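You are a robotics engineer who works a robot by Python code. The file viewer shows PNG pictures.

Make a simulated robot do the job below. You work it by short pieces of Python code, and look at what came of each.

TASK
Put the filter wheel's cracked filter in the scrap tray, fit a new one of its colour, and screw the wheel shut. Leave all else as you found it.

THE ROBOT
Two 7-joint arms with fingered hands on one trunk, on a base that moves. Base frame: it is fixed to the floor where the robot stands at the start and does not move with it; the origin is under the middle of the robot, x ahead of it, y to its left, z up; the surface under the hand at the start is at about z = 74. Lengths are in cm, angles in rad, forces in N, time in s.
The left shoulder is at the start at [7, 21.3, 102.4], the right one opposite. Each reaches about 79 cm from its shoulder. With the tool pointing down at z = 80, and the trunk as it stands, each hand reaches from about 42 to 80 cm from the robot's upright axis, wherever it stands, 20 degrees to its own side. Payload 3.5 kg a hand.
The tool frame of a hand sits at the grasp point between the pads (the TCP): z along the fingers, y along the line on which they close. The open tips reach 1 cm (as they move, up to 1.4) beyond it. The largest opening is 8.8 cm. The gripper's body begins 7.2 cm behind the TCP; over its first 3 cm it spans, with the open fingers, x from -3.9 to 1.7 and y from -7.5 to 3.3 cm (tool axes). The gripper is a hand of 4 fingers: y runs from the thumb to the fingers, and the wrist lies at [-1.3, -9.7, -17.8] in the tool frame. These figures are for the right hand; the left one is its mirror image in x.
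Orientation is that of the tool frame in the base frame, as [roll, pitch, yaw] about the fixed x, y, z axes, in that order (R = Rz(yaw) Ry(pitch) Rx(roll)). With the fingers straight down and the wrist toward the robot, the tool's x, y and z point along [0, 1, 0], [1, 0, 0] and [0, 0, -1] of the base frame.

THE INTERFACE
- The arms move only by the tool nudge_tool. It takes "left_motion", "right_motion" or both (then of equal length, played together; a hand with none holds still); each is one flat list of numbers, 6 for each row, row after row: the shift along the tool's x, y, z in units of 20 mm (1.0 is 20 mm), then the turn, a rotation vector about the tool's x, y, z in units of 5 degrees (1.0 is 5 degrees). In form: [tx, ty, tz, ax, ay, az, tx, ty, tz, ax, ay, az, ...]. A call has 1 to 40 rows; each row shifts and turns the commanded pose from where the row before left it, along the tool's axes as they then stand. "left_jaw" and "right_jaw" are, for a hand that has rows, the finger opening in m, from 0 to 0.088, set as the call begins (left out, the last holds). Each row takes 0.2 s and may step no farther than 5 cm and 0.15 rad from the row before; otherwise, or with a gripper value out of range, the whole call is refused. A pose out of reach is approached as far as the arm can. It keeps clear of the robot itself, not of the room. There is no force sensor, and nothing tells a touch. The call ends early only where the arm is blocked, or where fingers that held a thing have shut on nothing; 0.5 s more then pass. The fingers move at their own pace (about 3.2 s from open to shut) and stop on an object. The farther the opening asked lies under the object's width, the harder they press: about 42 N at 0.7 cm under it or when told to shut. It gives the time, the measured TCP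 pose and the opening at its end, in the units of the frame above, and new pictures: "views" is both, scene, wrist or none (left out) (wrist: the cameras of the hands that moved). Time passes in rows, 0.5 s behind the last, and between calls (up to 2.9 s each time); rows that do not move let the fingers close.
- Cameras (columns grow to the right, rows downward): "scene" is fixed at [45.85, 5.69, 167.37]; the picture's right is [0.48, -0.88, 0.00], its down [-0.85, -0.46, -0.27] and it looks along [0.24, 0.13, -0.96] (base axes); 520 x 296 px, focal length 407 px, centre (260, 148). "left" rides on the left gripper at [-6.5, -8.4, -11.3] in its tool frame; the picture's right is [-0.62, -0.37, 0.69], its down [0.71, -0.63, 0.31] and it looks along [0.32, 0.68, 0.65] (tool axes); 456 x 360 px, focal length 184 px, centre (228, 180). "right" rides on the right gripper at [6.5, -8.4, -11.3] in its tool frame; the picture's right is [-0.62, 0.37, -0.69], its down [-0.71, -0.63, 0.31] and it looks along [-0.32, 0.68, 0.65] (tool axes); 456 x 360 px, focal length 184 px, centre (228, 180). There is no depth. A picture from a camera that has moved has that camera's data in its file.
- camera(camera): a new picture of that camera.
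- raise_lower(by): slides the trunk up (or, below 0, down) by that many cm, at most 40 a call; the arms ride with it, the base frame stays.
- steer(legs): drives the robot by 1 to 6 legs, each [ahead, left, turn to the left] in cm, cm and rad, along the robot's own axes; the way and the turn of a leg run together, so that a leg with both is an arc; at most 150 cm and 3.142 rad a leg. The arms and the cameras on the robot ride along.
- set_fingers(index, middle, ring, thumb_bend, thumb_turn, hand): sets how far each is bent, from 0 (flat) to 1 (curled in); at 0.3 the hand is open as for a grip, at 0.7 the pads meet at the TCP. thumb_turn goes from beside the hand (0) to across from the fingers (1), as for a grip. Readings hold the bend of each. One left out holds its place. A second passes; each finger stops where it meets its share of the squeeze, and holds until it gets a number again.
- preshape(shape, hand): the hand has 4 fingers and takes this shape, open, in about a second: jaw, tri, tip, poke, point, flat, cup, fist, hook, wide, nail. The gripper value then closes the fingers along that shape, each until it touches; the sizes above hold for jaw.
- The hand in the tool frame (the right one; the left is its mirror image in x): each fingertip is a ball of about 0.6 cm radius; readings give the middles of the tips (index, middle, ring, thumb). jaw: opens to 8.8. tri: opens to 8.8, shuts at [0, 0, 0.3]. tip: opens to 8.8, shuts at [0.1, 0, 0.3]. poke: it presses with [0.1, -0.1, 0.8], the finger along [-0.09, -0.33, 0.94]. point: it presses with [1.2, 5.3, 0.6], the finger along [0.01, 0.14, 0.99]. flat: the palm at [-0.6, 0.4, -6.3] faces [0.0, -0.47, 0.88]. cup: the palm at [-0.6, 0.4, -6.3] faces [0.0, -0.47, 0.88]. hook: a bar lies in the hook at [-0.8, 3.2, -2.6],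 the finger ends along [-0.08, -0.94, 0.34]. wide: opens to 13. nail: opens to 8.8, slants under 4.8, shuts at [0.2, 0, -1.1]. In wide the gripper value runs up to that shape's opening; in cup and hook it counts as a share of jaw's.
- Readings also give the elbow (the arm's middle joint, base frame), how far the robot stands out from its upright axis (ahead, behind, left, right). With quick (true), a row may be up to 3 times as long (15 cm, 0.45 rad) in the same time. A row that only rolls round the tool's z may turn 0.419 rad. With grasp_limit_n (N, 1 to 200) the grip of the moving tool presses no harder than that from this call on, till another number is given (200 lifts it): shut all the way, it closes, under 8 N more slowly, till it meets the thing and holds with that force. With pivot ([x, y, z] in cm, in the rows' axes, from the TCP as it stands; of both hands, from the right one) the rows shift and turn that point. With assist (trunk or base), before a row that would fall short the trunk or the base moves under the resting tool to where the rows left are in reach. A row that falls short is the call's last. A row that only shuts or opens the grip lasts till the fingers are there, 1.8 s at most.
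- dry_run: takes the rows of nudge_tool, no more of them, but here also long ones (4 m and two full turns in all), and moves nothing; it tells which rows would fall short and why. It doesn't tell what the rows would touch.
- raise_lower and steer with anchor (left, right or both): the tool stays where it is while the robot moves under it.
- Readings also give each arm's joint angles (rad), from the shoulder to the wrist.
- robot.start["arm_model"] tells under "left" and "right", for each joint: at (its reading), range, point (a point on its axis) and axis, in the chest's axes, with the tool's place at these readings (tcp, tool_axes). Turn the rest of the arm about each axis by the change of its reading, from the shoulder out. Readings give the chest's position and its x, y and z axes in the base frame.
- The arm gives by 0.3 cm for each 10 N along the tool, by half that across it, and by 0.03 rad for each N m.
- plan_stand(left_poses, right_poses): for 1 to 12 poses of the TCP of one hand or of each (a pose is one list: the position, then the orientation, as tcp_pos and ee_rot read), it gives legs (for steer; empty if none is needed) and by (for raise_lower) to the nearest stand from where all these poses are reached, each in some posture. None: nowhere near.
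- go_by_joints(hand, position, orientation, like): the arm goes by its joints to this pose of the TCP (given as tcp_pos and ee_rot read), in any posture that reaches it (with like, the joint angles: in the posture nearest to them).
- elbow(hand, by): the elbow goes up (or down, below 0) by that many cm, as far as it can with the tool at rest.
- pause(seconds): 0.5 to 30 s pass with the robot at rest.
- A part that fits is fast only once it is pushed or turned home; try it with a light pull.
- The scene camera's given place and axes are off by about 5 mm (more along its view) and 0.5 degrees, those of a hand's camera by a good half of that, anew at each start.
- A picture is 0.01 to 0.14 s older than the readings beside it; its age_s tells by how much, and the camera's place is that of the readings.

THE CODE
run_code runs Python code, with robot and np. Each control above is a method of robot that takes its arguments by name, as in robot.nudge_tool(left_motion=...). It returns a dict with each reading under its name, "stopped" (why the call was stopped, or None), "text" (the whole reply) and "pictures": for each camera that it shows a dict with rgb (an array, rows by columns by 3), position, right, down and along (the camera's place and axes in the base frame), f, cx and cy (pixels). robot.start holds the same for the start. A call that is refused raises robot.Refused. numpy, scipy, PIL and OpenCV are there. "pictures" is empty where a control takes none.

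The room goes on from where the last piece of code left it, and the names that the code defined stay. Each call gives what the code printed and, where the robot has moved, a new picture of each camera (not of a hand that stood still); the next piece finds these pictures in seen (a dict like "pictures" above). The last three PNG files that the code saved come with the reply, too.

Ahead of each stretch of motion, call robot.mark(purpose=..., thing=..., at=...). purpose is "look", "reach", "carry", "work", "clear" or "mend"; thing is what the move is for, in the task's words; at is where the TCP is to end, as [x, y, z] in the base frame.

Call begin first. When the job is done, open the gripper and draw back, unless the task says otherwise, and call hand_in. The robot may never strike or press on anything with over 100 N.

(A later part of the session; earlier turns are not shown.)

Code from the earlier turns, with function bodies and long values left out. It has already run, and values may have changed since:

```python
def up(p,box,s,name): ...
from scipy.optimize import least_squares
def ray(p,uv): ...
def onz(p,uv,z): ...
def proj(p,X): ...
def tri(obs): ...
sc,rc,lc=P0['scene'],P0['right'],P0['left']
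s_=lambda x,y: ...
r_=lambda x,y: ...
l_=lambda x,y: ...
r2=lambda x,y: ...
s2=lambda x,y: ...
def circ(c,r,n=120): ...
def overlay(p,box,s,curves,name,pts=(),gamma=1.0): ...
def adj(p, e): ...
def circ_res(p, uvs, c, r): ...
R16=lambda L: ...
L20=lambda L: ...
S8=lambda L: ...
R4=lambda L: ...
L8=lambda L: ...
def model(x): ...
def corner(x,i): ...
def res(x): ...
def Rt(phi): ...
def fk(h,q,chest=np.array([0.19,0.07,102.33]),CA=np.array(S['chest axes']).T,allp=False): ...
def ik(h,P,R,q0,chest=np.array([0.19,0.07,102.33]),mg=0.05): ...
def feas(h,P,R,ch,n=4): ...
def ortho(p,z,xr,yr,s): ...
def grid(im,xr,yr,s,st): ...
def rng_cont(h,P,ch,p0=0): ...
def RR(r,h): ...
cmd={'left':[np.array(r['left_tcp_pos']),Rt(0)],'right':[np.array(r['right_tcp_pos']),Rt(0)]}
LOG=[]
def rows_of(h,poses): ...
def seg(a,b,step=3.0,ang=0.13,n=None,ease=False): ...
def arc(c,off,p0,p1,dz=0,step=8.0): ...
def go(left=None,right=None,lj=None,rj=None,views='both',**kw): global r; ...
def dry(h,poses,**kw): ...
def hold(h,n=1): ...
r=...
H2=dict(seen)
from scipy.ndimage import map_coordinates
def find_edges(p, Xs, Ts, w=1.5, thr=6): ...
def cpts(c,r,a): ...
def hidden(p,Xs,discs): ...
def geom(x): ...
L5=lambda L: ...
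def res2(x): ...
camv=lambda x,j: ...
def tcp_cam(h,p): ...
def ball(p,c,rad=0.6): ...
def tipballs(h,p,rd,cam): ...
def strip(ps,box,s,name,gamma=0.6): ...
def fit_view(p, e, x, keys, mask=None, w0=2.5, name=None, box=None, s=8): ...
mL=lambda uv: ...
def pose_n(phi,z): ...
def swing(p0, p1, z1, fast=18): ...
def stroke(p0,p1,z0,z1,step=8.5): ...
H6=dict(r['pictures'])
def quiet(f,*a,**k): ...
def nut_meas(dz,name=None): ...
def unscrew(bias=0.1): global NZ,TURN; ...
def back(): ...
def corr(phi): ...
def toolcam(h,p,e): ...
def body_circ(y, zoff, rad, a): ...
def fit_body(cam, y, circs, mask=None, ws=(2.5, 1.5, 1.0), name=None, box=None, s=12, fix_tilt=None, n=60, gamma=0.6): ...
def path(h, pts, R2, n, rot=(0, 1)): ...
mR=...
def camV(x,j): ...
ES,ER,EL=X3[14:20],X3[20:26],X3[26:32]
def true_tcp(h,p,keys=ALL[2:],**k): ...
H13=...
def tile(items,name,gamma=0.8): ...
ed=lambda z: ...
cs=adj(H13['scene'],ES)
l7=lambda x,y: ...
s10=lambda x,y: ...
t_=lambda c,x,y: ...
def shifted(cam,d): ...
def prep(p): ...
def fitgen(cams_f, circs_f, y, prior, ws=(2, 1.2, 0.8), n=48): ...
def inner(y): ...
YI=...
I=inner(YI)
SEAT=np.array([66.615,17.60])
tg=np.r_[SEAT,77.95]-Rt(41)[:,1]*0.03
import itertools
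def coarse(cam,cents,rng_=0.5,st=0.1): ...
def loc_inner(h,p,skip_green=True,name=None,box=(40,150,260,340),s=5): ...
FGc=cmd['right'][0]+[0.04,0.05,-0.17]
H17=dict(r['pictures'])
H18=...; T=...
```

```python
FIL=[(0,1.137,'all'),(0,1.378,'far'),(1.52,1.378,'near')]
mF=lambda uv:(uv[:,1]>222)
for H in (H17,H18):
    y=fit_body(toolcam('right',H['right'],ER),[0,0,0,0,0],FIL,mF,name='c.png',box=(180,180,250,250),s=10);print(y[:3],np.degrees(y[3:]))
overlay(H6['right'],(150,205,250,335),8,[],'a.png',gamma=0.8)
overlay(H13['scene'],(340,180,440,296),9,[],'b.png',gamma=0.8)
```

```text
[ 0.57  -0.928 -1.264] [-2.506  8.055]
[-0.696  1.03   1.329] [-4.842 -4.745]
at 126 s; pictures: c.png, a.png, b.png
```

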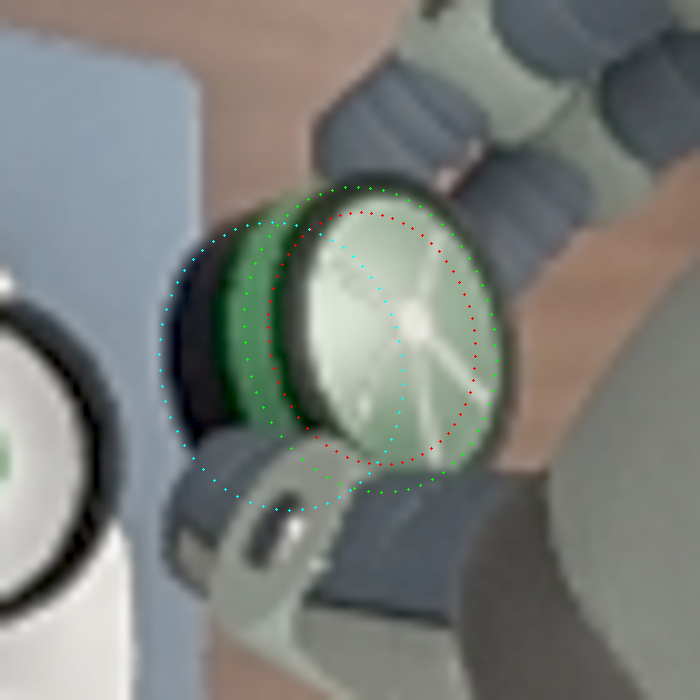

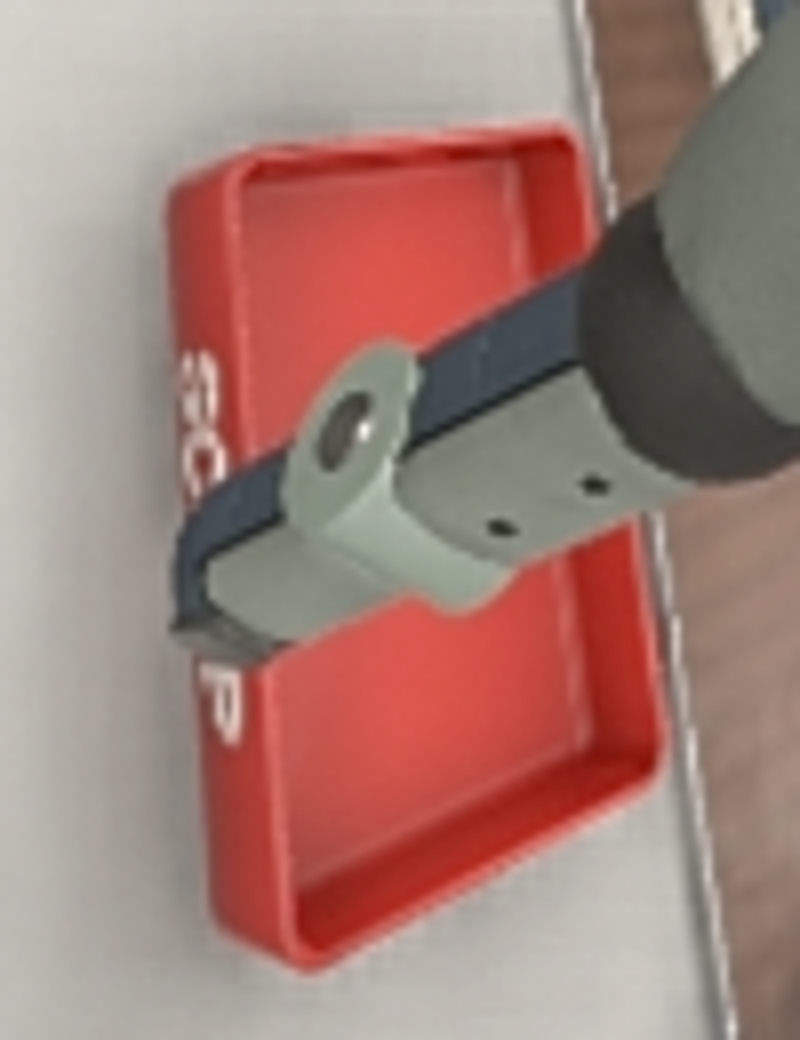

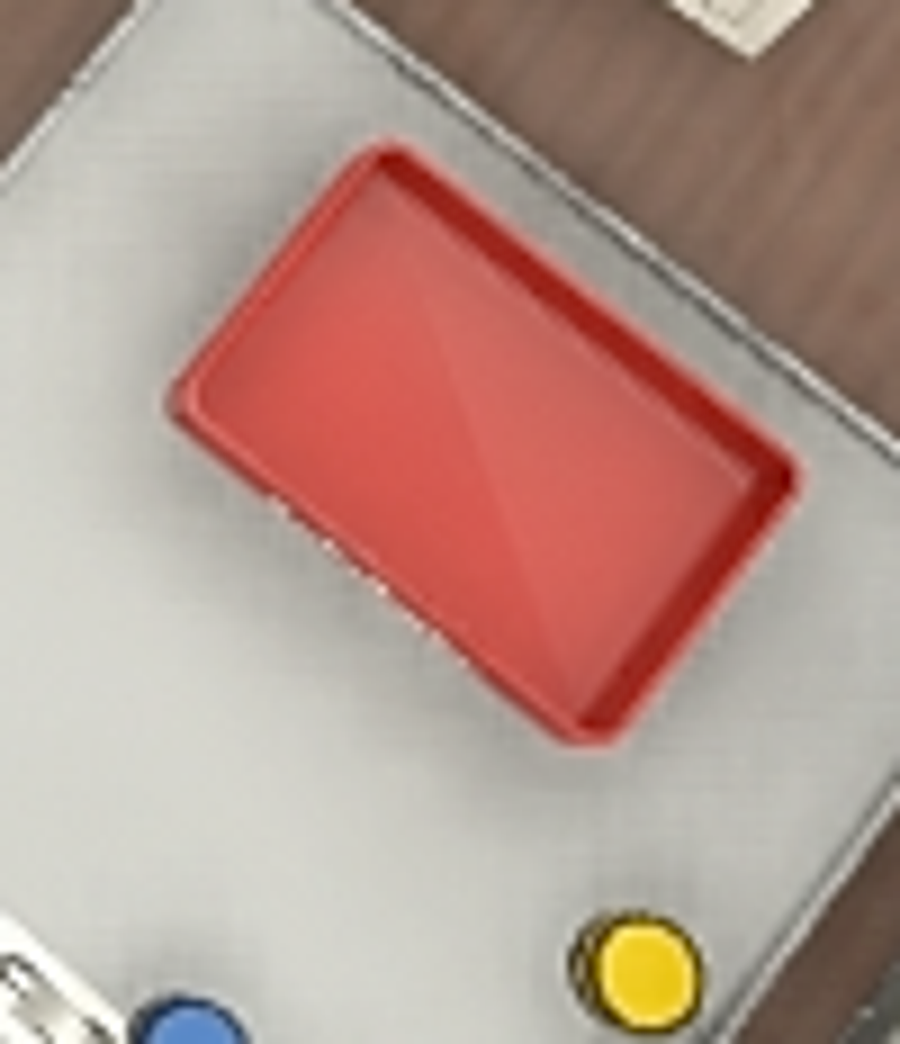

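```python
c6=adj(H6['right'],ER);r8=lambda x,y:np.array([150+x/8,205+y/8]);s9=lambda x,y:np.array([340+x/9,180+y/9]);c0=adj(rc,ER)
rim=[]
for a,b in [((388,143),(570,128)),((800,475),(660,770)),((598,742),(303,965)),((188,400),(236,162))]:
    X,e=tri([(cs,s9(*a)),(c6,r8(*b))]);rim.append(X);print(X,e)
print(np.mean(rim,0))
print('floor',tri([(cs,s9(755,483)),(c6,r8(590,748))]))
print('yellow',tri([(cs,s9(648,975)),(c0,(150+895/12,280+240/12))]))
print('blue',tri([(c6,(62.5,343)),(c0,(150+258/12,280+488/12)),(cs,s9(190,1056))]))
for z in (75.5,75.7):print(onz(c0,(150+458/12,280+778/12),z),onz(c0,(150+258/12,280+488/12),z))
print(onz(c0,(150+640/12,280+940/12),74.8),onz(c0,(150+1070/12,280+100/12),74.8))
overlay(H2['left'],(160,50,270,200),7,[],'a.png',gamma=0.8)
```

```text
[ 71.936 -11.895  77.078] [array([-0.224, -0.104]), array([0.175, 0.287])]
[ 69.388 -24.103  76.949] [array([0.112, 0.065]), array([-0.019, -0.197])]
[ 61.179 -22.193  77.311] [array([0.167, 0.196]), array([ 0.067, -0.535])]
[ 63.806 -10.224  77.105] [array([-0.16 , -0.051]), array([0.184, 0.228])]
[ 66.577 -17.104  77.111]
floor (array([ 69.076, -23.696,  75.397]), [array([0.061, 0.007]), array([-0.006, -0.076])])
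yellow (array([ 57.049, -25.728,  75.964]), [array([0.006, 0.227]), array([ 0.037, -0.334])])
blue (array([ 50.163, -16.671,  76.65 ]), [array([-0.828,  2.594]), array([ 0.227, -0.904]), array([-0.569, -0.215])])
[ 48.775 -22.152  75.5  ] [ 50.15  -17.421  75.5  ]
[ 48.768 -21.997  75.7  ] [ 50.135 -17.296  75.7  ]
[ 48.345 -26.675  74.8  ] [ 61.029 -29.643  74.8  ]
at 126 s; pictures: a.png
```

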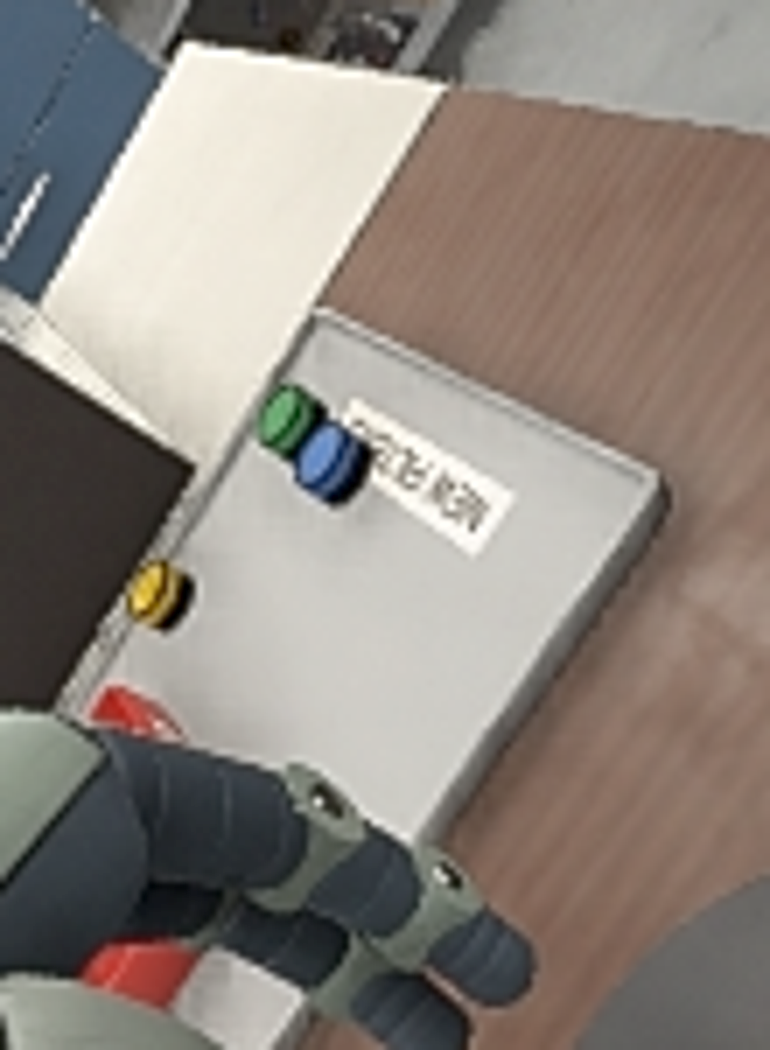

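```python
SP=np.array([66.6,-16.8])
ps=path('right',[[66.6,5,84.3],[66.6,-11,83],[66.6,-16.3,80.5],np.r_[SP,77.4]],Rt(30),17)
d=dry('right',ps)
if 'fall short' not in d['text']:
    go(right=ps);H19=dict(r['pictures']);print(tcp_cam('right',H19['right'])[0])
    overlay(H19['right'],(100,110,320,360),4,[],'a.png',gamma=0.8)
```

```text
every row is in reach
right fingertips at the last pose, as now bent (base frame): [[67.8, -15.4, 77.1], [68.6, -16.6, 77.1], [67.4, -18.9, 82.9], [65.2, -17.7, 77.2]]
right t 130.5 stop None cmd [ 66.6 -16.8  77.4] err [ 0.05 -0.1   0.02] rot [-0.181  0.199  0.149] gap 2.37 tips [[0.63, 1.69, 0.31], [-0.65, 1.78, 0.26], [-2.05, -0.37, -5.43], [0.01, -1.73, 0.26]]
[ 66.558 -17.082  77.536]
at 131 s; pictures: scene, right, a.png
```

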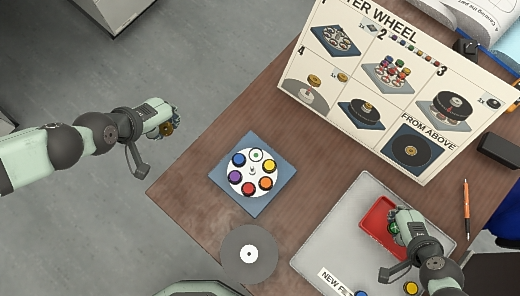

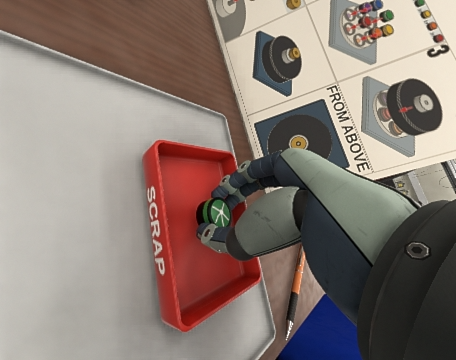

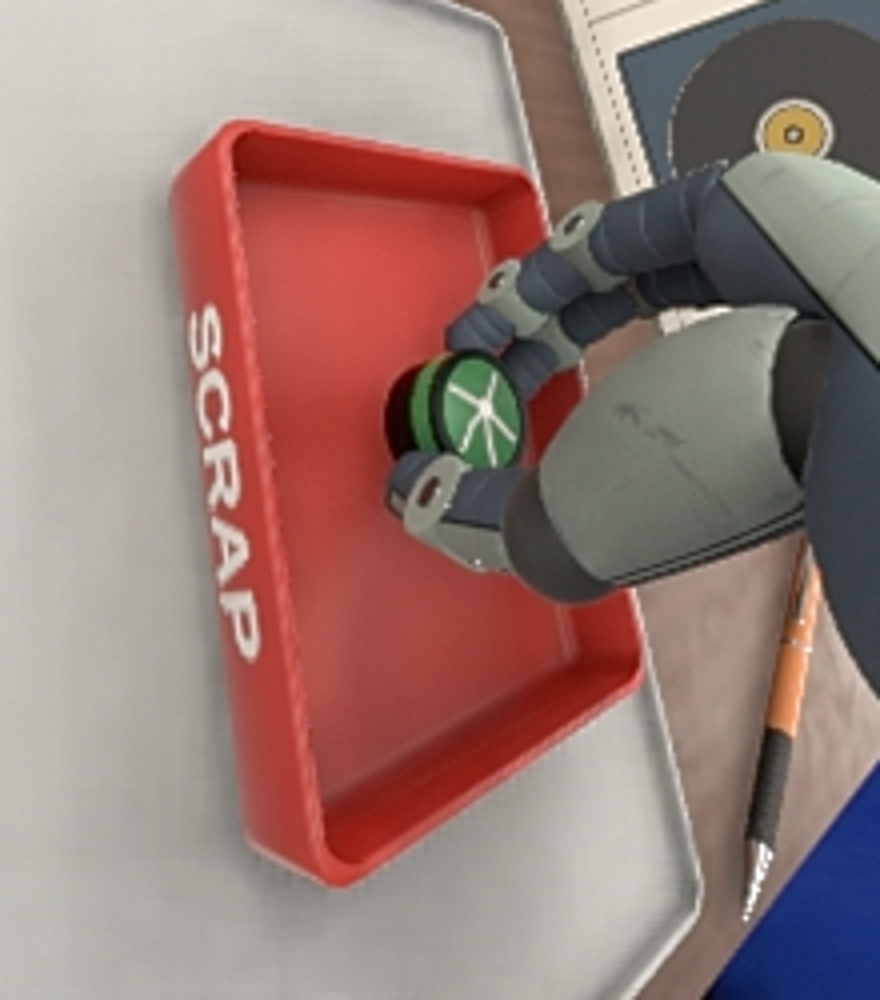

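```python
c19=adj(H19['right'],ER);r4=lambda x,y:np.array([100+x/4,110+y/4])
print(tri([(cs,s9(755,483)),(c6,r8(590,748)),(c19,r4(577,660))]))
print(tri([(c6,r8(520,158)),(c19,r4(485,205))]))
print('outer bottom',tri([(c6,r8(212,925)),(c19,r4(248,842))]),tri([(c6,r8(167,190)),(c19,r4(170,185)),(cs,s9(167,405))]))
print('rim',tri([(c6,r8(303,965)),(c19,r4(340,880)),(cs,s9(598,742))]))
```

```text
(array([ 69.075, -23.71 ,  75.388]), [array([0.101, 0.041]), array([-0.021,  0.005]), array([-0.037, -0.235])])
(array([ 71.772, -12.214,  75.347]), [array([-0.054, -0.003]), array([0.08 , 0.015])])
outer bottom (array([ 61.284, -22.337,  74.29 ]), [array([0.135, 0.332]), array([-0.299, -0.622])]) (array([ 63.991, -10.353,  74.087]), [array([-0.046, -0.04 ]), array([0.799, 0.22 ]), array([-0.167,  0.127])])
rim (array([ 61.147, -22.146,  77.485]), [array([ 0.528, -0.452]), array([-1.04 , -0.244]), array([0.192, 0.224])])
at 131 s; pictures: none, as the robot has not moved
```

```python
go(right=[(np.r_[SP,z],Rt(30)) for z in (77.1,76.8,76.55)]);H20=dict(r['pictures']);print(tcp_cam('right',H20['right'])[0])
strip([H19['right'],H20['right']],(170,170,260,270),7,'a.png',gamma=0.7)
```

```text
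right t 131.6 stop None cmd [ 66.6  -16.8   76.55] err [ 0.08 -0.08 -0.04] rot [-0.181  0.199  0.149] gap 2.34 tips [[0.84, 1.62, 0.29], [-0.79, 1.69, 0.27], [-2.17, -0.26, -5.48], [0.09, -1.65, 0.14]]
[ 66.571 -16.973  76.577]
at 132 s; pictures: scene, right, a.png
```

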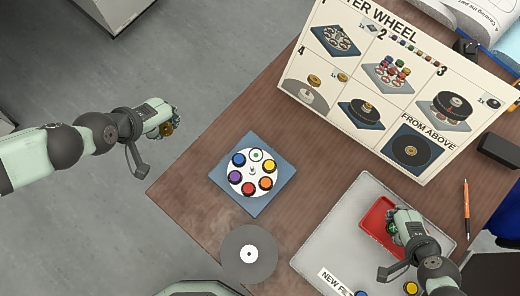

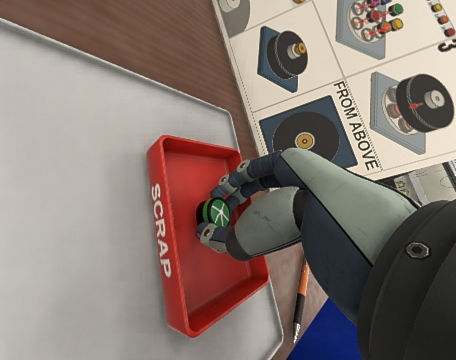

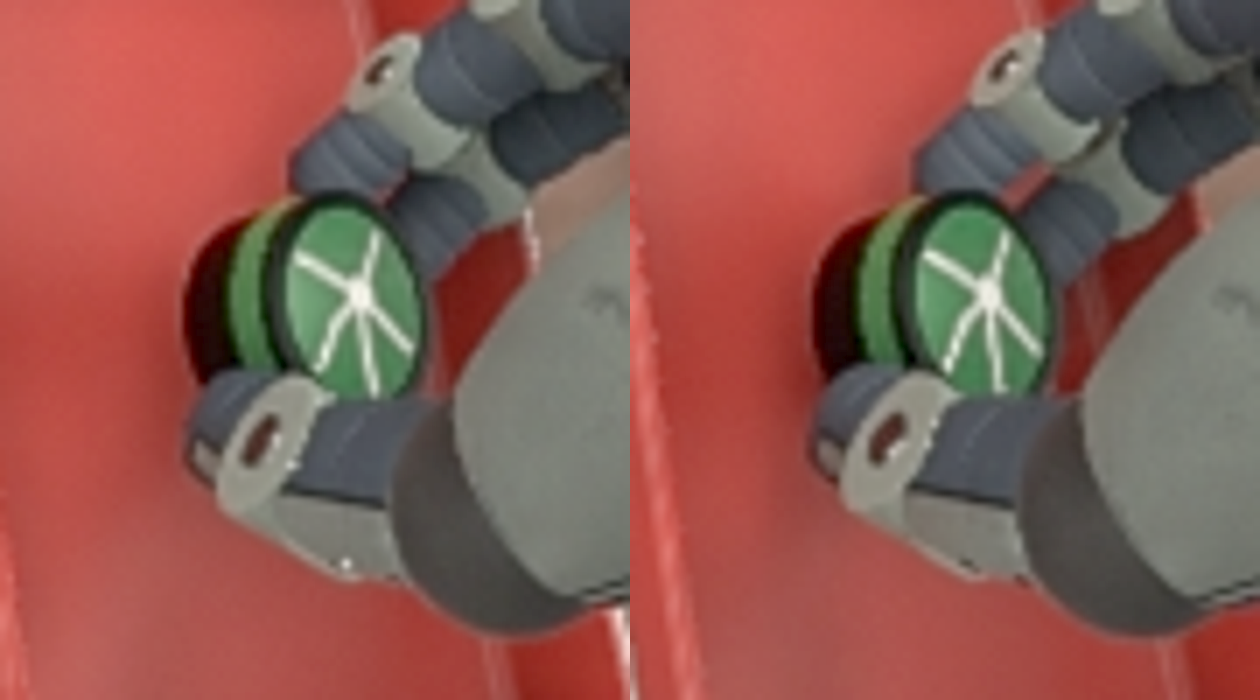

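```python
robot.mark(purpose='clear',thing="cracked filter",at=[66.6,-16.8,79.5])
go(right=hold('right')+[(np.r_[SP,z],Rt(30)) for z in (77.1,78.2,79.5)],rj=3.9,views='wrist');H21=dict(r['pictures'])
robot.mark(purpose='reach',thing="new green filter",at=[48.8,-21.6,76.0])
ps=path('right',[[63,-17.8,81.8],[52.5,-20.6,82],[48.8,-21.5,80.2]],Rt(20),11)
d=dry('right',ps+[(np.array([48.8,-21.5,75.8]),Rt(20))])
if 'fall short' not in d['text']:
    go(right=ps);H22=dict(r['pictures']);print(tcp_cam('right',H22['right'])[0])
    overlay(H22['right'],(120,140,280,290),7,[],'a.png',gamma=0.7)
overlay(H21['right'],(120,140,280,290),5,[],'b.png',gamma=0.7)
```

```text
right t 133.9 stop None cmd [ 66.6 -16.8  79.5] err [ 0.05 -0.12  0.05] rot [-0.181  0.199  0.149] gap 3.93 tips [[0.71, 2.48, 0.34], [-0.78, 2.53, 0.38], [-2.1, -0.61, -4.7], [0.06, -2.59, 0.23]]
every row is in reach
right fingertips at the last pose, as now bent (base frame): [[51.0, -20.1, 75.5], [51.6, -21.4, 75.4], [49.0, -23.7, 80.5], [46.4, -22.5, 75.6]]
right t 136.5 stop None cmd [ 48.8 -21.5  80.2] err [ 0.11 -0.02  0.02] rot [ 0.139 -0.046  0.122] gap 3.93 tips [[0.71, 2.48, 0.34], [-0.78, 2.53, 0.38], [-2.1, -0.61, -4.7], [0.06, -2.59, 0.23]]
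[ 48.896 -21.528  80.212]
at 136 s; pictures: scene, right, a.png, b.png
```

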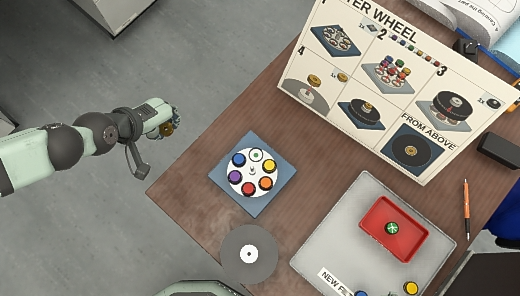

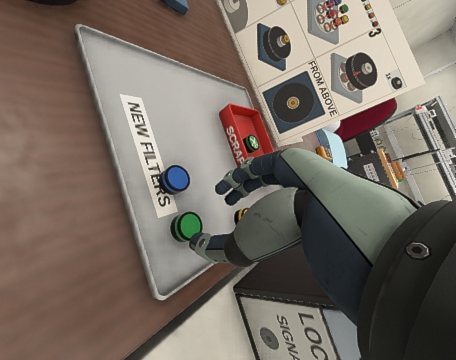

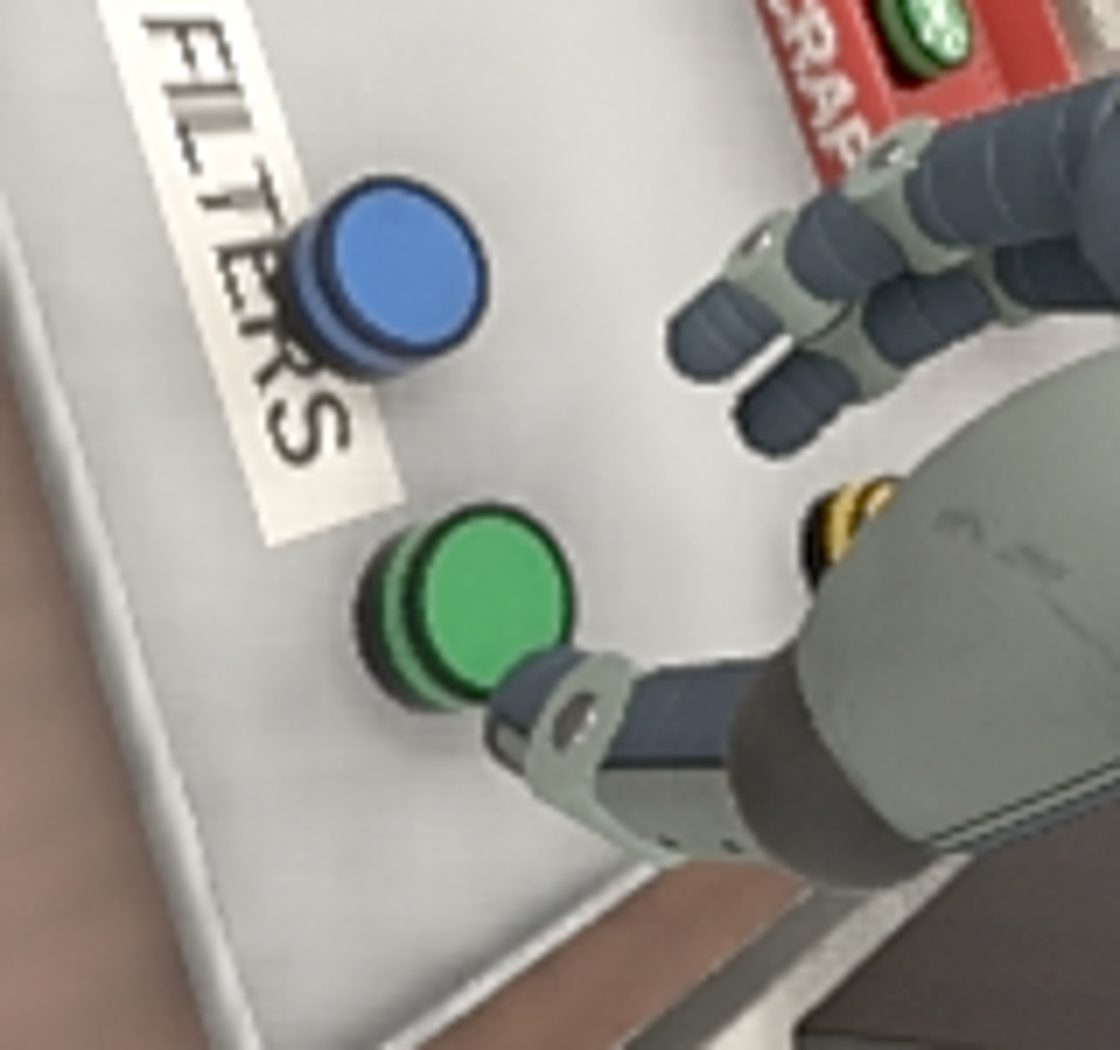

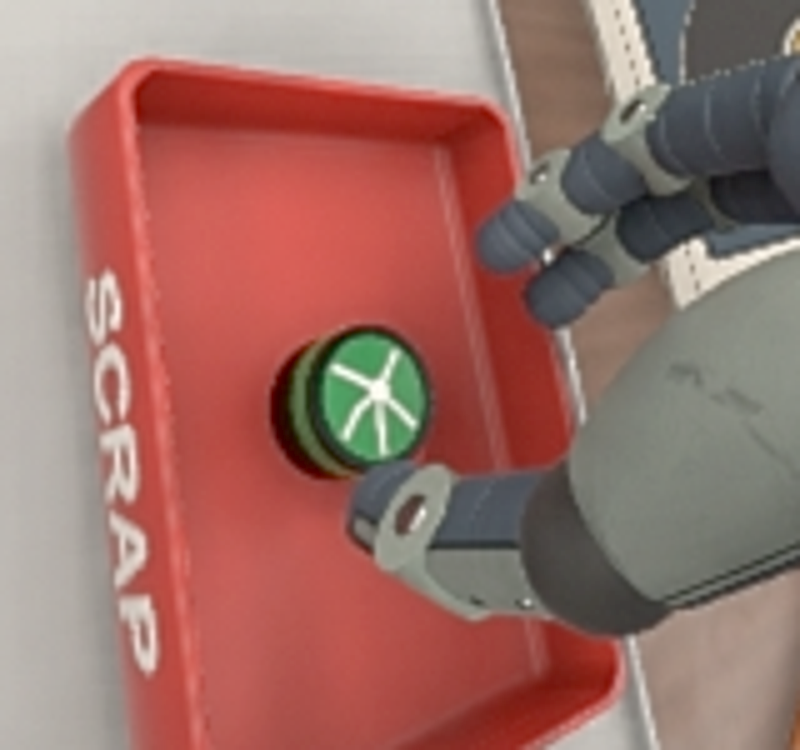

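```python
c22=adj(prep(H22['right']),ER);r7=lambda x,y:np.array([120+x/7,140+y/7]);c2=adj(H2['left'],EL)
print(tri([(c22,r7(495,600)),(c0,(150+458/12,280+778/12)),(c2,(160+282/7,50+413/7))]))
print(tri([(c22,r7(404,265)),(c0,(150+258/12,280+488/12)),(c2,(160+321/7,50+452/7)),(cs,s9(192,1056))]))
def fil(y,k=0):return [(np.r_[y[k:k+2],y[4]],1.137,'all',[]),(np.r_[y[k:k+2],y[4]],1.378,'far',[]),(np.r_[y[k:k+2],y[4]-y[5]],1.378,'near',[])]
g=onz(c22,r7(495,600),75.9);b=onz(c22,r7(404,265),75.9)
mk=lambda uv:(uv[:,0]>188)&(uv[:,1]>231)
y=fitgen(lambda y:[(c22,mk)],lambda y:fil(y)+fil(y,2),np.r_[g[:2],b[:2],75.9,1.52],np.array([1,1,1,1,.2,.1]),ws=(1.0,0.8));print(y,g)
overlay(c22,(150,155,220,250),10,[circ(c[0],c[1],60) for c in fil(y)+fil(y,2)],'a.png',gamma=0.7);NG=np.r_[y[:2],y[4]]
c21=adj(prep(H21['right']),ER);print(tri([(c21,(120+373/5,140+397/5)),(adj(H22['scene'],ES),(392.3,227.6))]))
```

```text
(array([ 48.87 , -21.855,  75.959]), [array([-0.686,  0.1  ]), array([ 0.62 , -0.738]), array([ 0.106, -0.244])])
(array([ 50.208, -17.113,  76.014]), [array([-0.423, -0.774]), array([ 0.422, -0.715]), array([ 0.295, -0.145]), array([0.473, 0.407])])
[ 49.034 -21.936  50.407 -17.214  75.831   1.44 ] [ 48.976 -21.901  75.9  ]
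(array([ 66.784, -16.878,  75.992]), [array([-0.217, -0.204]), array([ 0.162, -0.005])])
at 136 s; pictures: a.png
```

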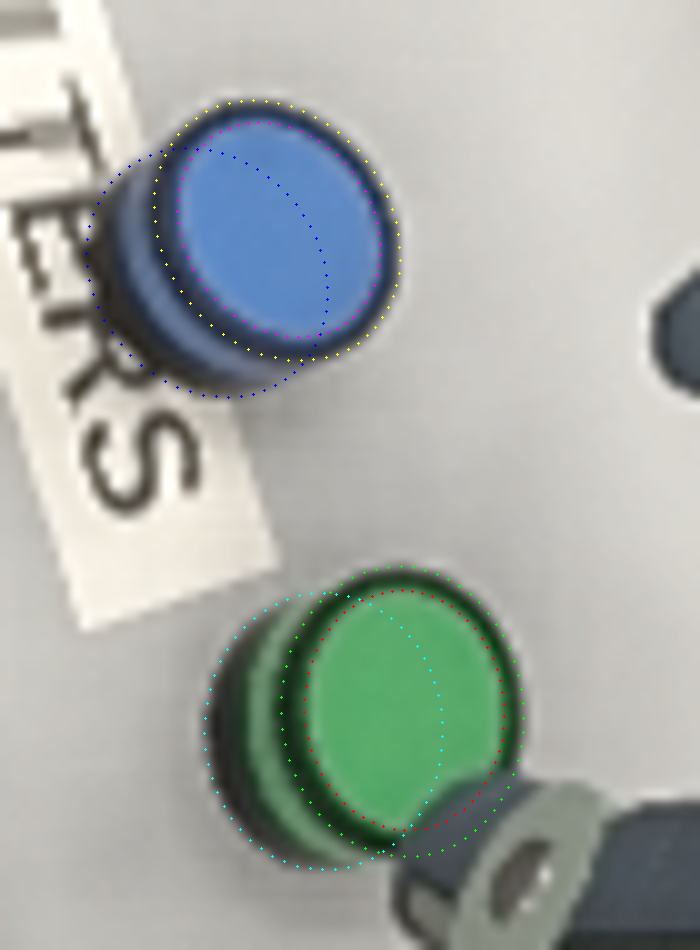

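```python
NGc=np.array([48.88,-21.9,75.83])
go(right=seg(cmd['right'],(NGc,Rt(20)),n=6,ease=True),views='wrist');H23=dict(r['pictures'])
strip([H23['right'],LOG[[i for i,l in enumerate(LOG) if abs(l[0]['t']-122.7)<0.06][0]][0]['pictures']['right']],(170,170,260,270),7,'a.png',gamma=0.7)
tc=toolcam('right',H23['right'],ER);overlay(tc,(170,170,260,270),8,[circ([0,0,0],1.137,50),circ([0,0,1.48],1.378,50)],'b.png',gamma=0.7)
```

```text
right t 138.0 stop None cmd [ 48.88 -21.9   75.83] err [ 0.05 -0.03  0.07] rot [ 0.158 -0.1   -0.05 ] gap 3.93 tips [[0.71, 2.48, 0.34], [-0.78, 2.53, 0.38], [-2.1, -0.61, -4.7], [0.06, -2.59, 0.23]]
at 138 s; pictures: scene, right, a.png, b.png
```

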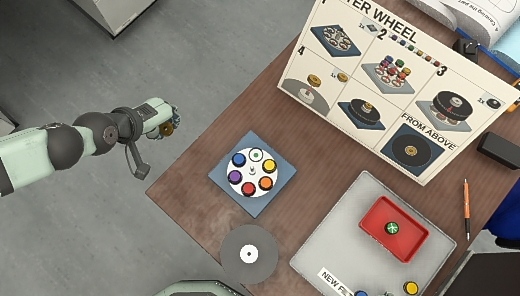

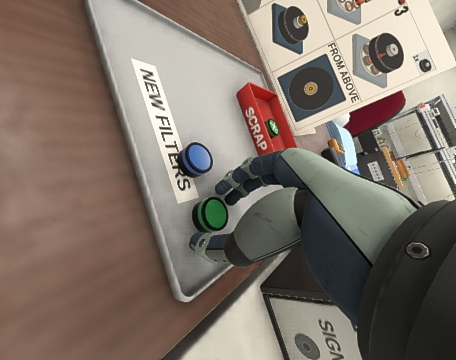

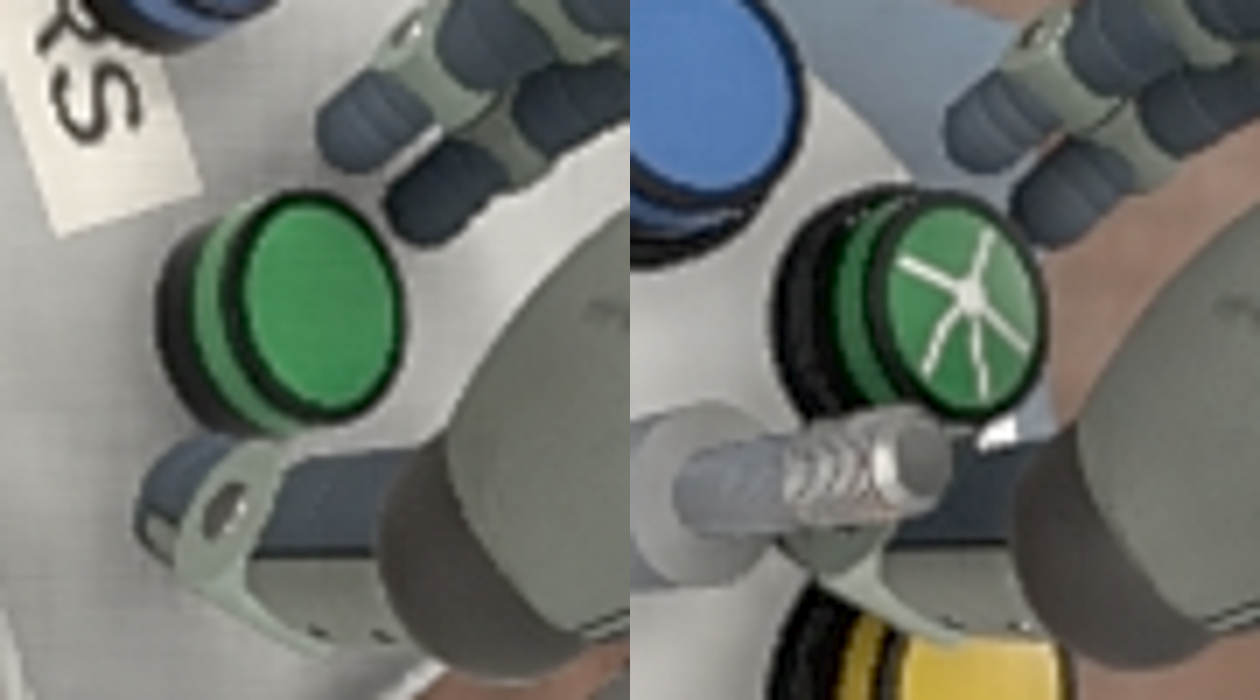

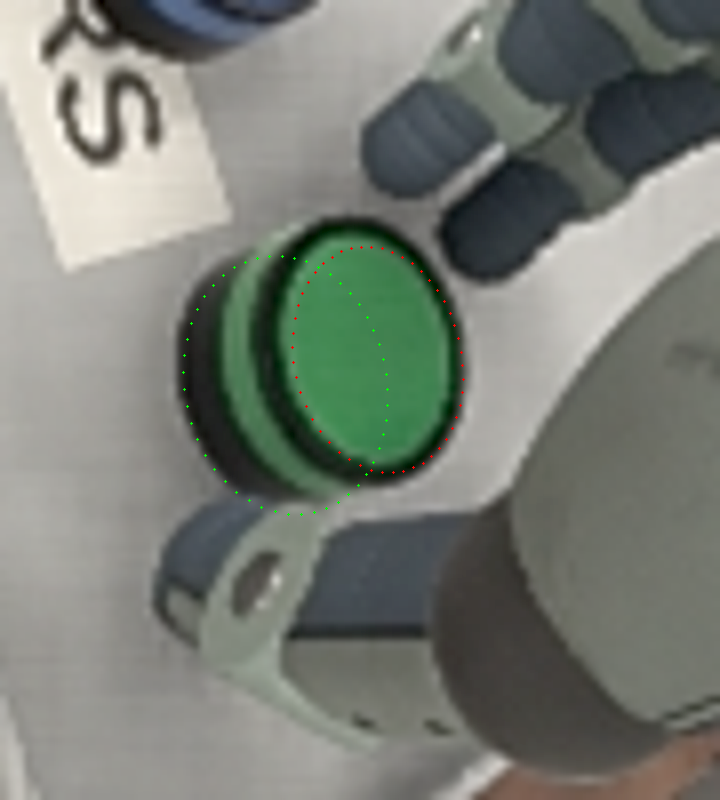

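```python
c23=adj(H23['right'],ER);print(tri([(c22,r7(495,600)),(c23,(170+365/8,170+350/8))]),tcp_cam('right',H23['right'])[0])
NGc=NGc+[0,0.12,-0.1]
go(right=[(NGc,Rt(20))]*5,rj=1.2,grasp_limit_n=10,views='wrist');H24=dict(r['pictures'])
if 1.9<r['right_finger_gap']<2.8:
    robot.mark(purpose='carry',thing="new green filter",at=[66.6,17.6,78.0])
    ps=path('right',[NGc+[0,0,2.5],[50,-19.5,82],[58,-2,85.5],[65.5,14,85],FGc+[0,0,5.6]],Rt(41),24,rot=(0.08,0.9))
    d=dry('right',ps)
    if 'fall short' not in d['text']:
        go(right=ps);H25=dict(r['pictures']);H25['left']=robot.camera(camera='left')['pictures']['left']
        T,c25=loc_inner('right',H25['right']);print(T,T-cmd['right'][0])
        strip([H24['right'],H25['right']],(160,170,260,270),7,'a.png',gamma=0.7)
        overlay(H25['left'],(266,0,456,170),6,[],'b.png',gamma=0.7)
```

```text
(array([ 49.62 , -22.119,  74.892]), [array([-0.081, -0.138]), array([0.078, 0.151])]) [ 48.915 -22.004  75.888]
right t 139.5 stop None cmd [ 48.88 -21.78  75.73] err [ 0.06 -0.02 -0.05] rot [ 0.193 -0.027  0.065] gap 2.2 tips [[0.65, 1.72, 0.31], [-0.7, 1.7, 0.31], [-2.09, -0.6, -5.22], [0.07, -1.66, 0.24]]
every row is in reach
right fingertips at the last pose, as now bent (base frame): [[67.3, 19.4, 83.0], [68.2, 18.3, 83.0], [67.4, 15.8, 88.5], [65.1, 16.7, 83.1]]
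right t 145.3 stop None cmd [66.399 17.824 83.336] err [ 0.111 -0.104 -0.056] rot [-0.227 -0.001  0.035] gap 2.19 tips [[0.72, 1.65, 0.34], [-0.7, 1.7, 0.31], [-2.1, -0.39, -5.44], [0.04, -1.7, 0.22]]
[66.575 17.678 83.462] [ 0.176 -0.146  0.126]
at 145 s; pictures: scene, right, a.png, b.png
```

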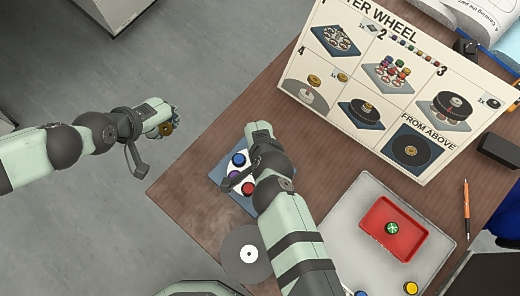

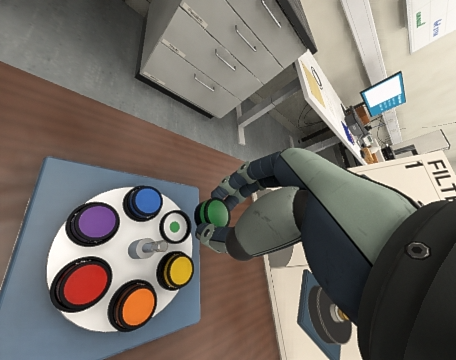

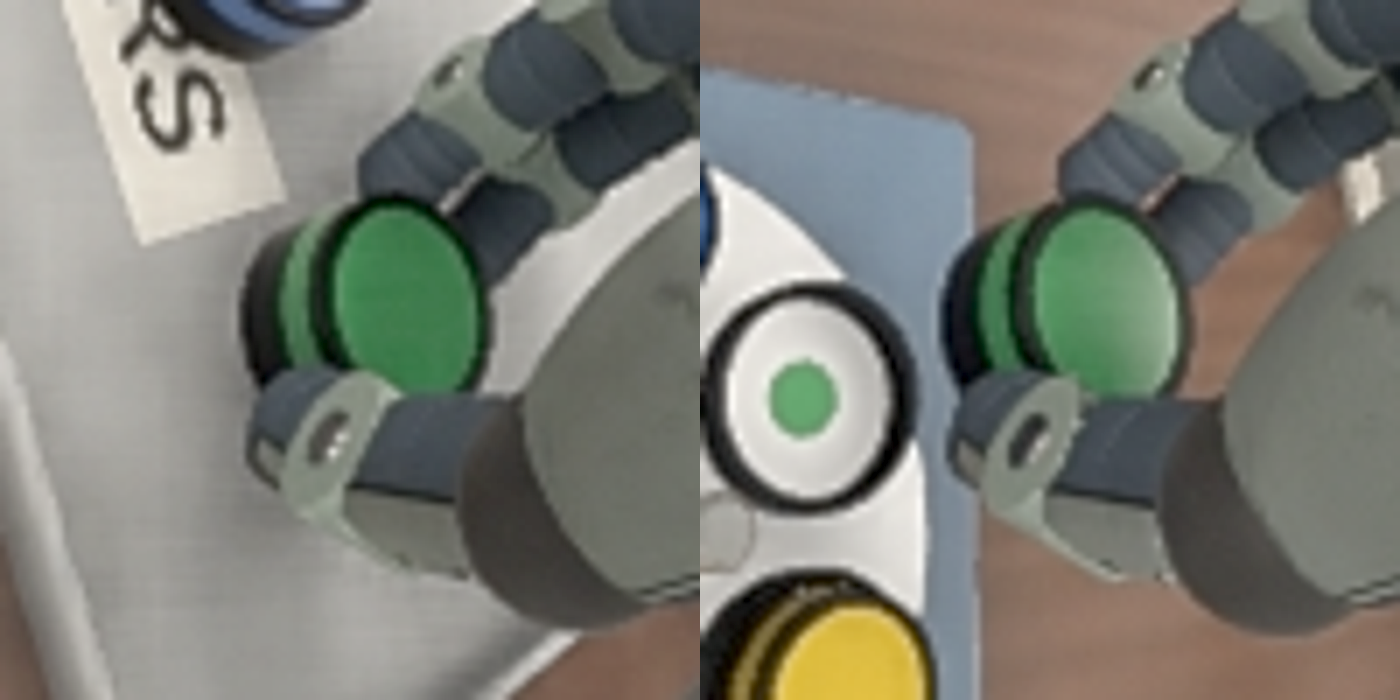

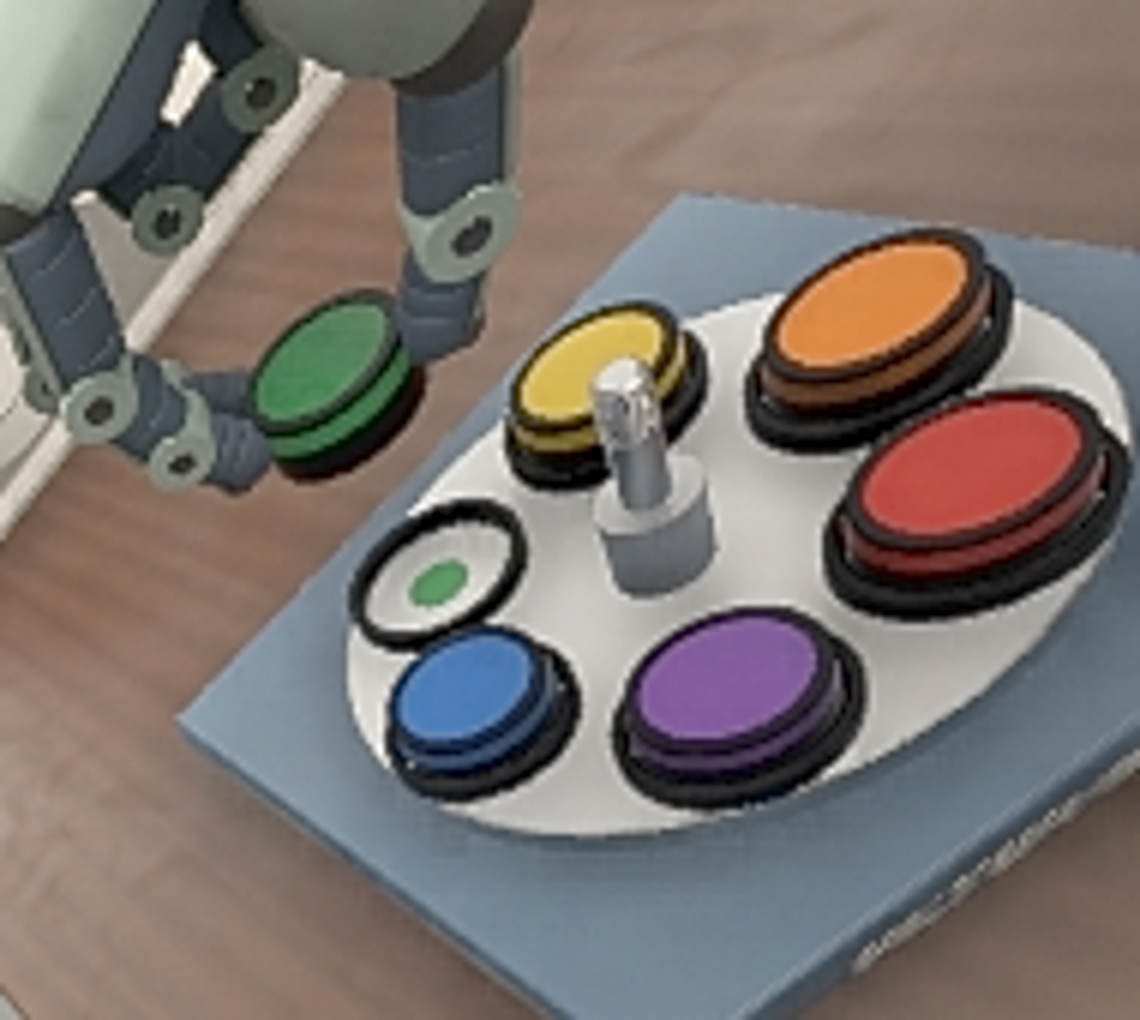

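```python
def stereo_body(cams,y,circs,ws=(1.0,0.8,0.6),n=60):
    a=np.linspace(0,2*np.pi,n,endpoint=False);y=np.array(y,float);y0=y.copy()
    for w in ws:
        E=[]
        for cam,mask in cams:
            for zo,rad,mode in circs:
                Xs,Ts=body_circ(y,zo,rad,a);c=Xs.mean(0);v=np.ones(n,bool)
                f=((Xs-c)*(cam['position']-Xs)).sum(1)/rad/np.linalg.norm((cam['position']-c)[:2])
                if mode=='near':v&=f>0.2
                if mode=='far':v&=f<-0.1
                if mask is not None:v&=~mask(proj(cam,Xs))
                vis=np.where(v)[0]
                if len(vis):
                    idx,uv,nn=find_edges(cam,Xs[vis],Ts[vis],w)
                    if len(idx):E.append((cam,zo,rad,a[vis[idx]],uv,nn))
        def rs(y):
            e=np.concatenate([((proj(cam,body_circ(y,zo,rad,aa)[0])-uv)*nn).sum(1) for cam,zo,rad,aa,uv,nn in E])/0.3
            return np.r_[np.sign(e)*np.sqrt(np.log1p(e*e)),(y-y0)*2]
        y=least_squares(rs,y).x
    return y
FW=[(0,1.137,'all'),(0,1.378,'far'),(-1.46,1.378,'near')];A60=np.linspace(0,2*np.pi,60)
_,cL=loc_inner('left',H25['left'])
X,e=tri([(c25,(160+405/7,170+312/7)),(cL,(266+320/6,353/6))]);print(X,e)
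y=stereo_body([(c25,mF),(cL,None)],np.r_[X,0,0],FW);print(y[:3],np.degrees(y[3:]),'bottom',body_circ(y,-1.5,0,A60)[0][0],'tool',Rt(41).T@(y[:3]-T));YF=y;TF=T
overlay(c25,(180,180,250,250),10,[body_circ(y,zo,rad,A60)[0] for zo,rad,m in FW],'a.png',gamma=0.7)
overlay(cL,(296,36,346,86),14,[body_circ(y,zo,rad,A60)[0] for zo,rad,m in FW],'b.png',gamma=0.7)
ys=fitgen(lambda y:[(c25,None),(cL,None)],lambda y:[(np.r_[y[:2],y[2]],y[3],'all',[]),(np.r_[y[:2],y[2]],y[4],'far',[]),(np.r_[y[:2],y[5]],y[4],'near',[]),(np.r_[y[:2],y[5]],y[6],'far',[]),(np.r_[y[:2],y[2]],y[6],'near',[(I[2][0],1.4)])],np.r_[SEAT,76.55,0.55,1.5,76.95,1.7],np.ones(7)*.3,ws=(1,0.8));print(ys)
```

```text
[66.585 17.686 83.555] [array([ 0.764, -0.269]), array([0.551, 0.252])]
[66.722 17.724 83.42 ] [-0.893  1.547] bottom [66.681 17.701 81.921] tool [-0.061  0.141  0.042]
[66.617 17.6   76.506  0.57   1.478 77.032  1.699]
at 145 s; pictures: a.png, b.png
```

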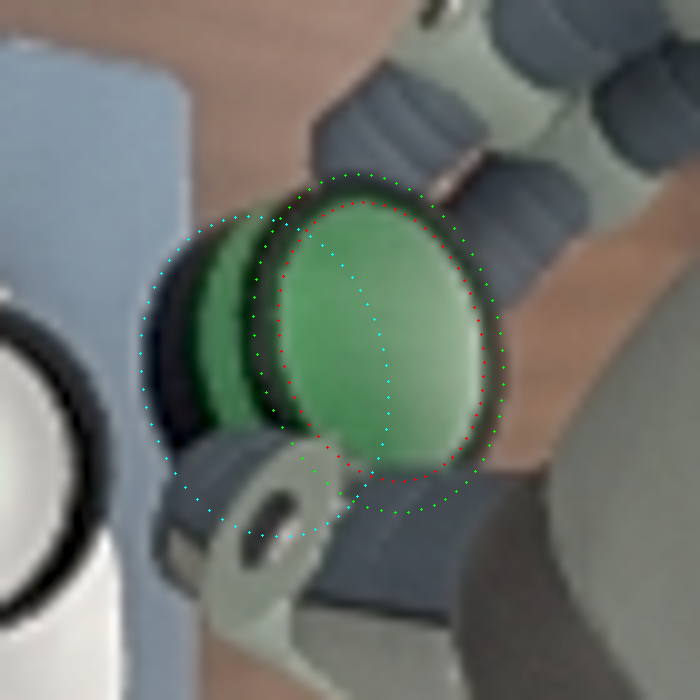

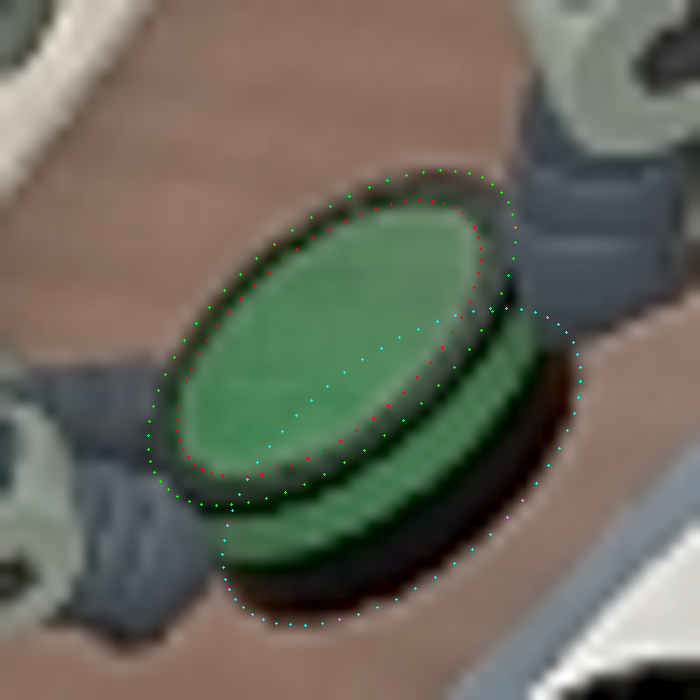

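```python
go(right=seg(cmd['right'],(cmd['right'][0]+[-0.04,-0.06,-4.7],Rt(41)),n=8,ease=True))
def fmeas():
    global H
    H=dict(r['pictures']);H['left']=robot.camera(camera='left')['pictures']['left']
    T,cR=loc_inner('right',H['right']);_,cL=loc_inner('left',H['left'])
    y=stereo_body([(cR,mF),(cL,None)],YF+np.r_[T-TF,0,0],FW[:2]);b=body_circ(y,-1.5,0,A60)[0][0];print('tcp',T,'pred',YF[:3]+T-TF,'top',y[:3],np.degrees(y[3:]),'bottom',b)
    overlay(cR,(175,175,255,255),9,[body_circ(y,zo,rad,A60)[0] for zo,rad,m in FW],'a.png',gamma=0.5)
    overlay(cL,(306,60,376,120),11,[body_circ(y,zo,rad,A60)[0] for zo,rad,m in FW],'b.png',gamma=0.5)
    return T,y,b
T,y,b=fmeas()
```

```text
right t 147.2 stop None cmd [66.359 17.764 78.636] err [ 0.031 -0.044  0.164] rot [-0.146 -0.006 -0.137] gap 2.19 tips [[0.72, 1.65, 0.34], [-0.7, 1.7, 0.31], [-2.1, -0.39, -5.44], [0.04, -1.7, 0.22]]
tcp [66.563 17.624 78.756] pred [66.71  17.67  78.715] top [66.684 17.678 78.734] [-0.71   1.649] bottom [66.641 17.66  77.235]
at 147 s; pictures: scene, right, a.png, b.png
```

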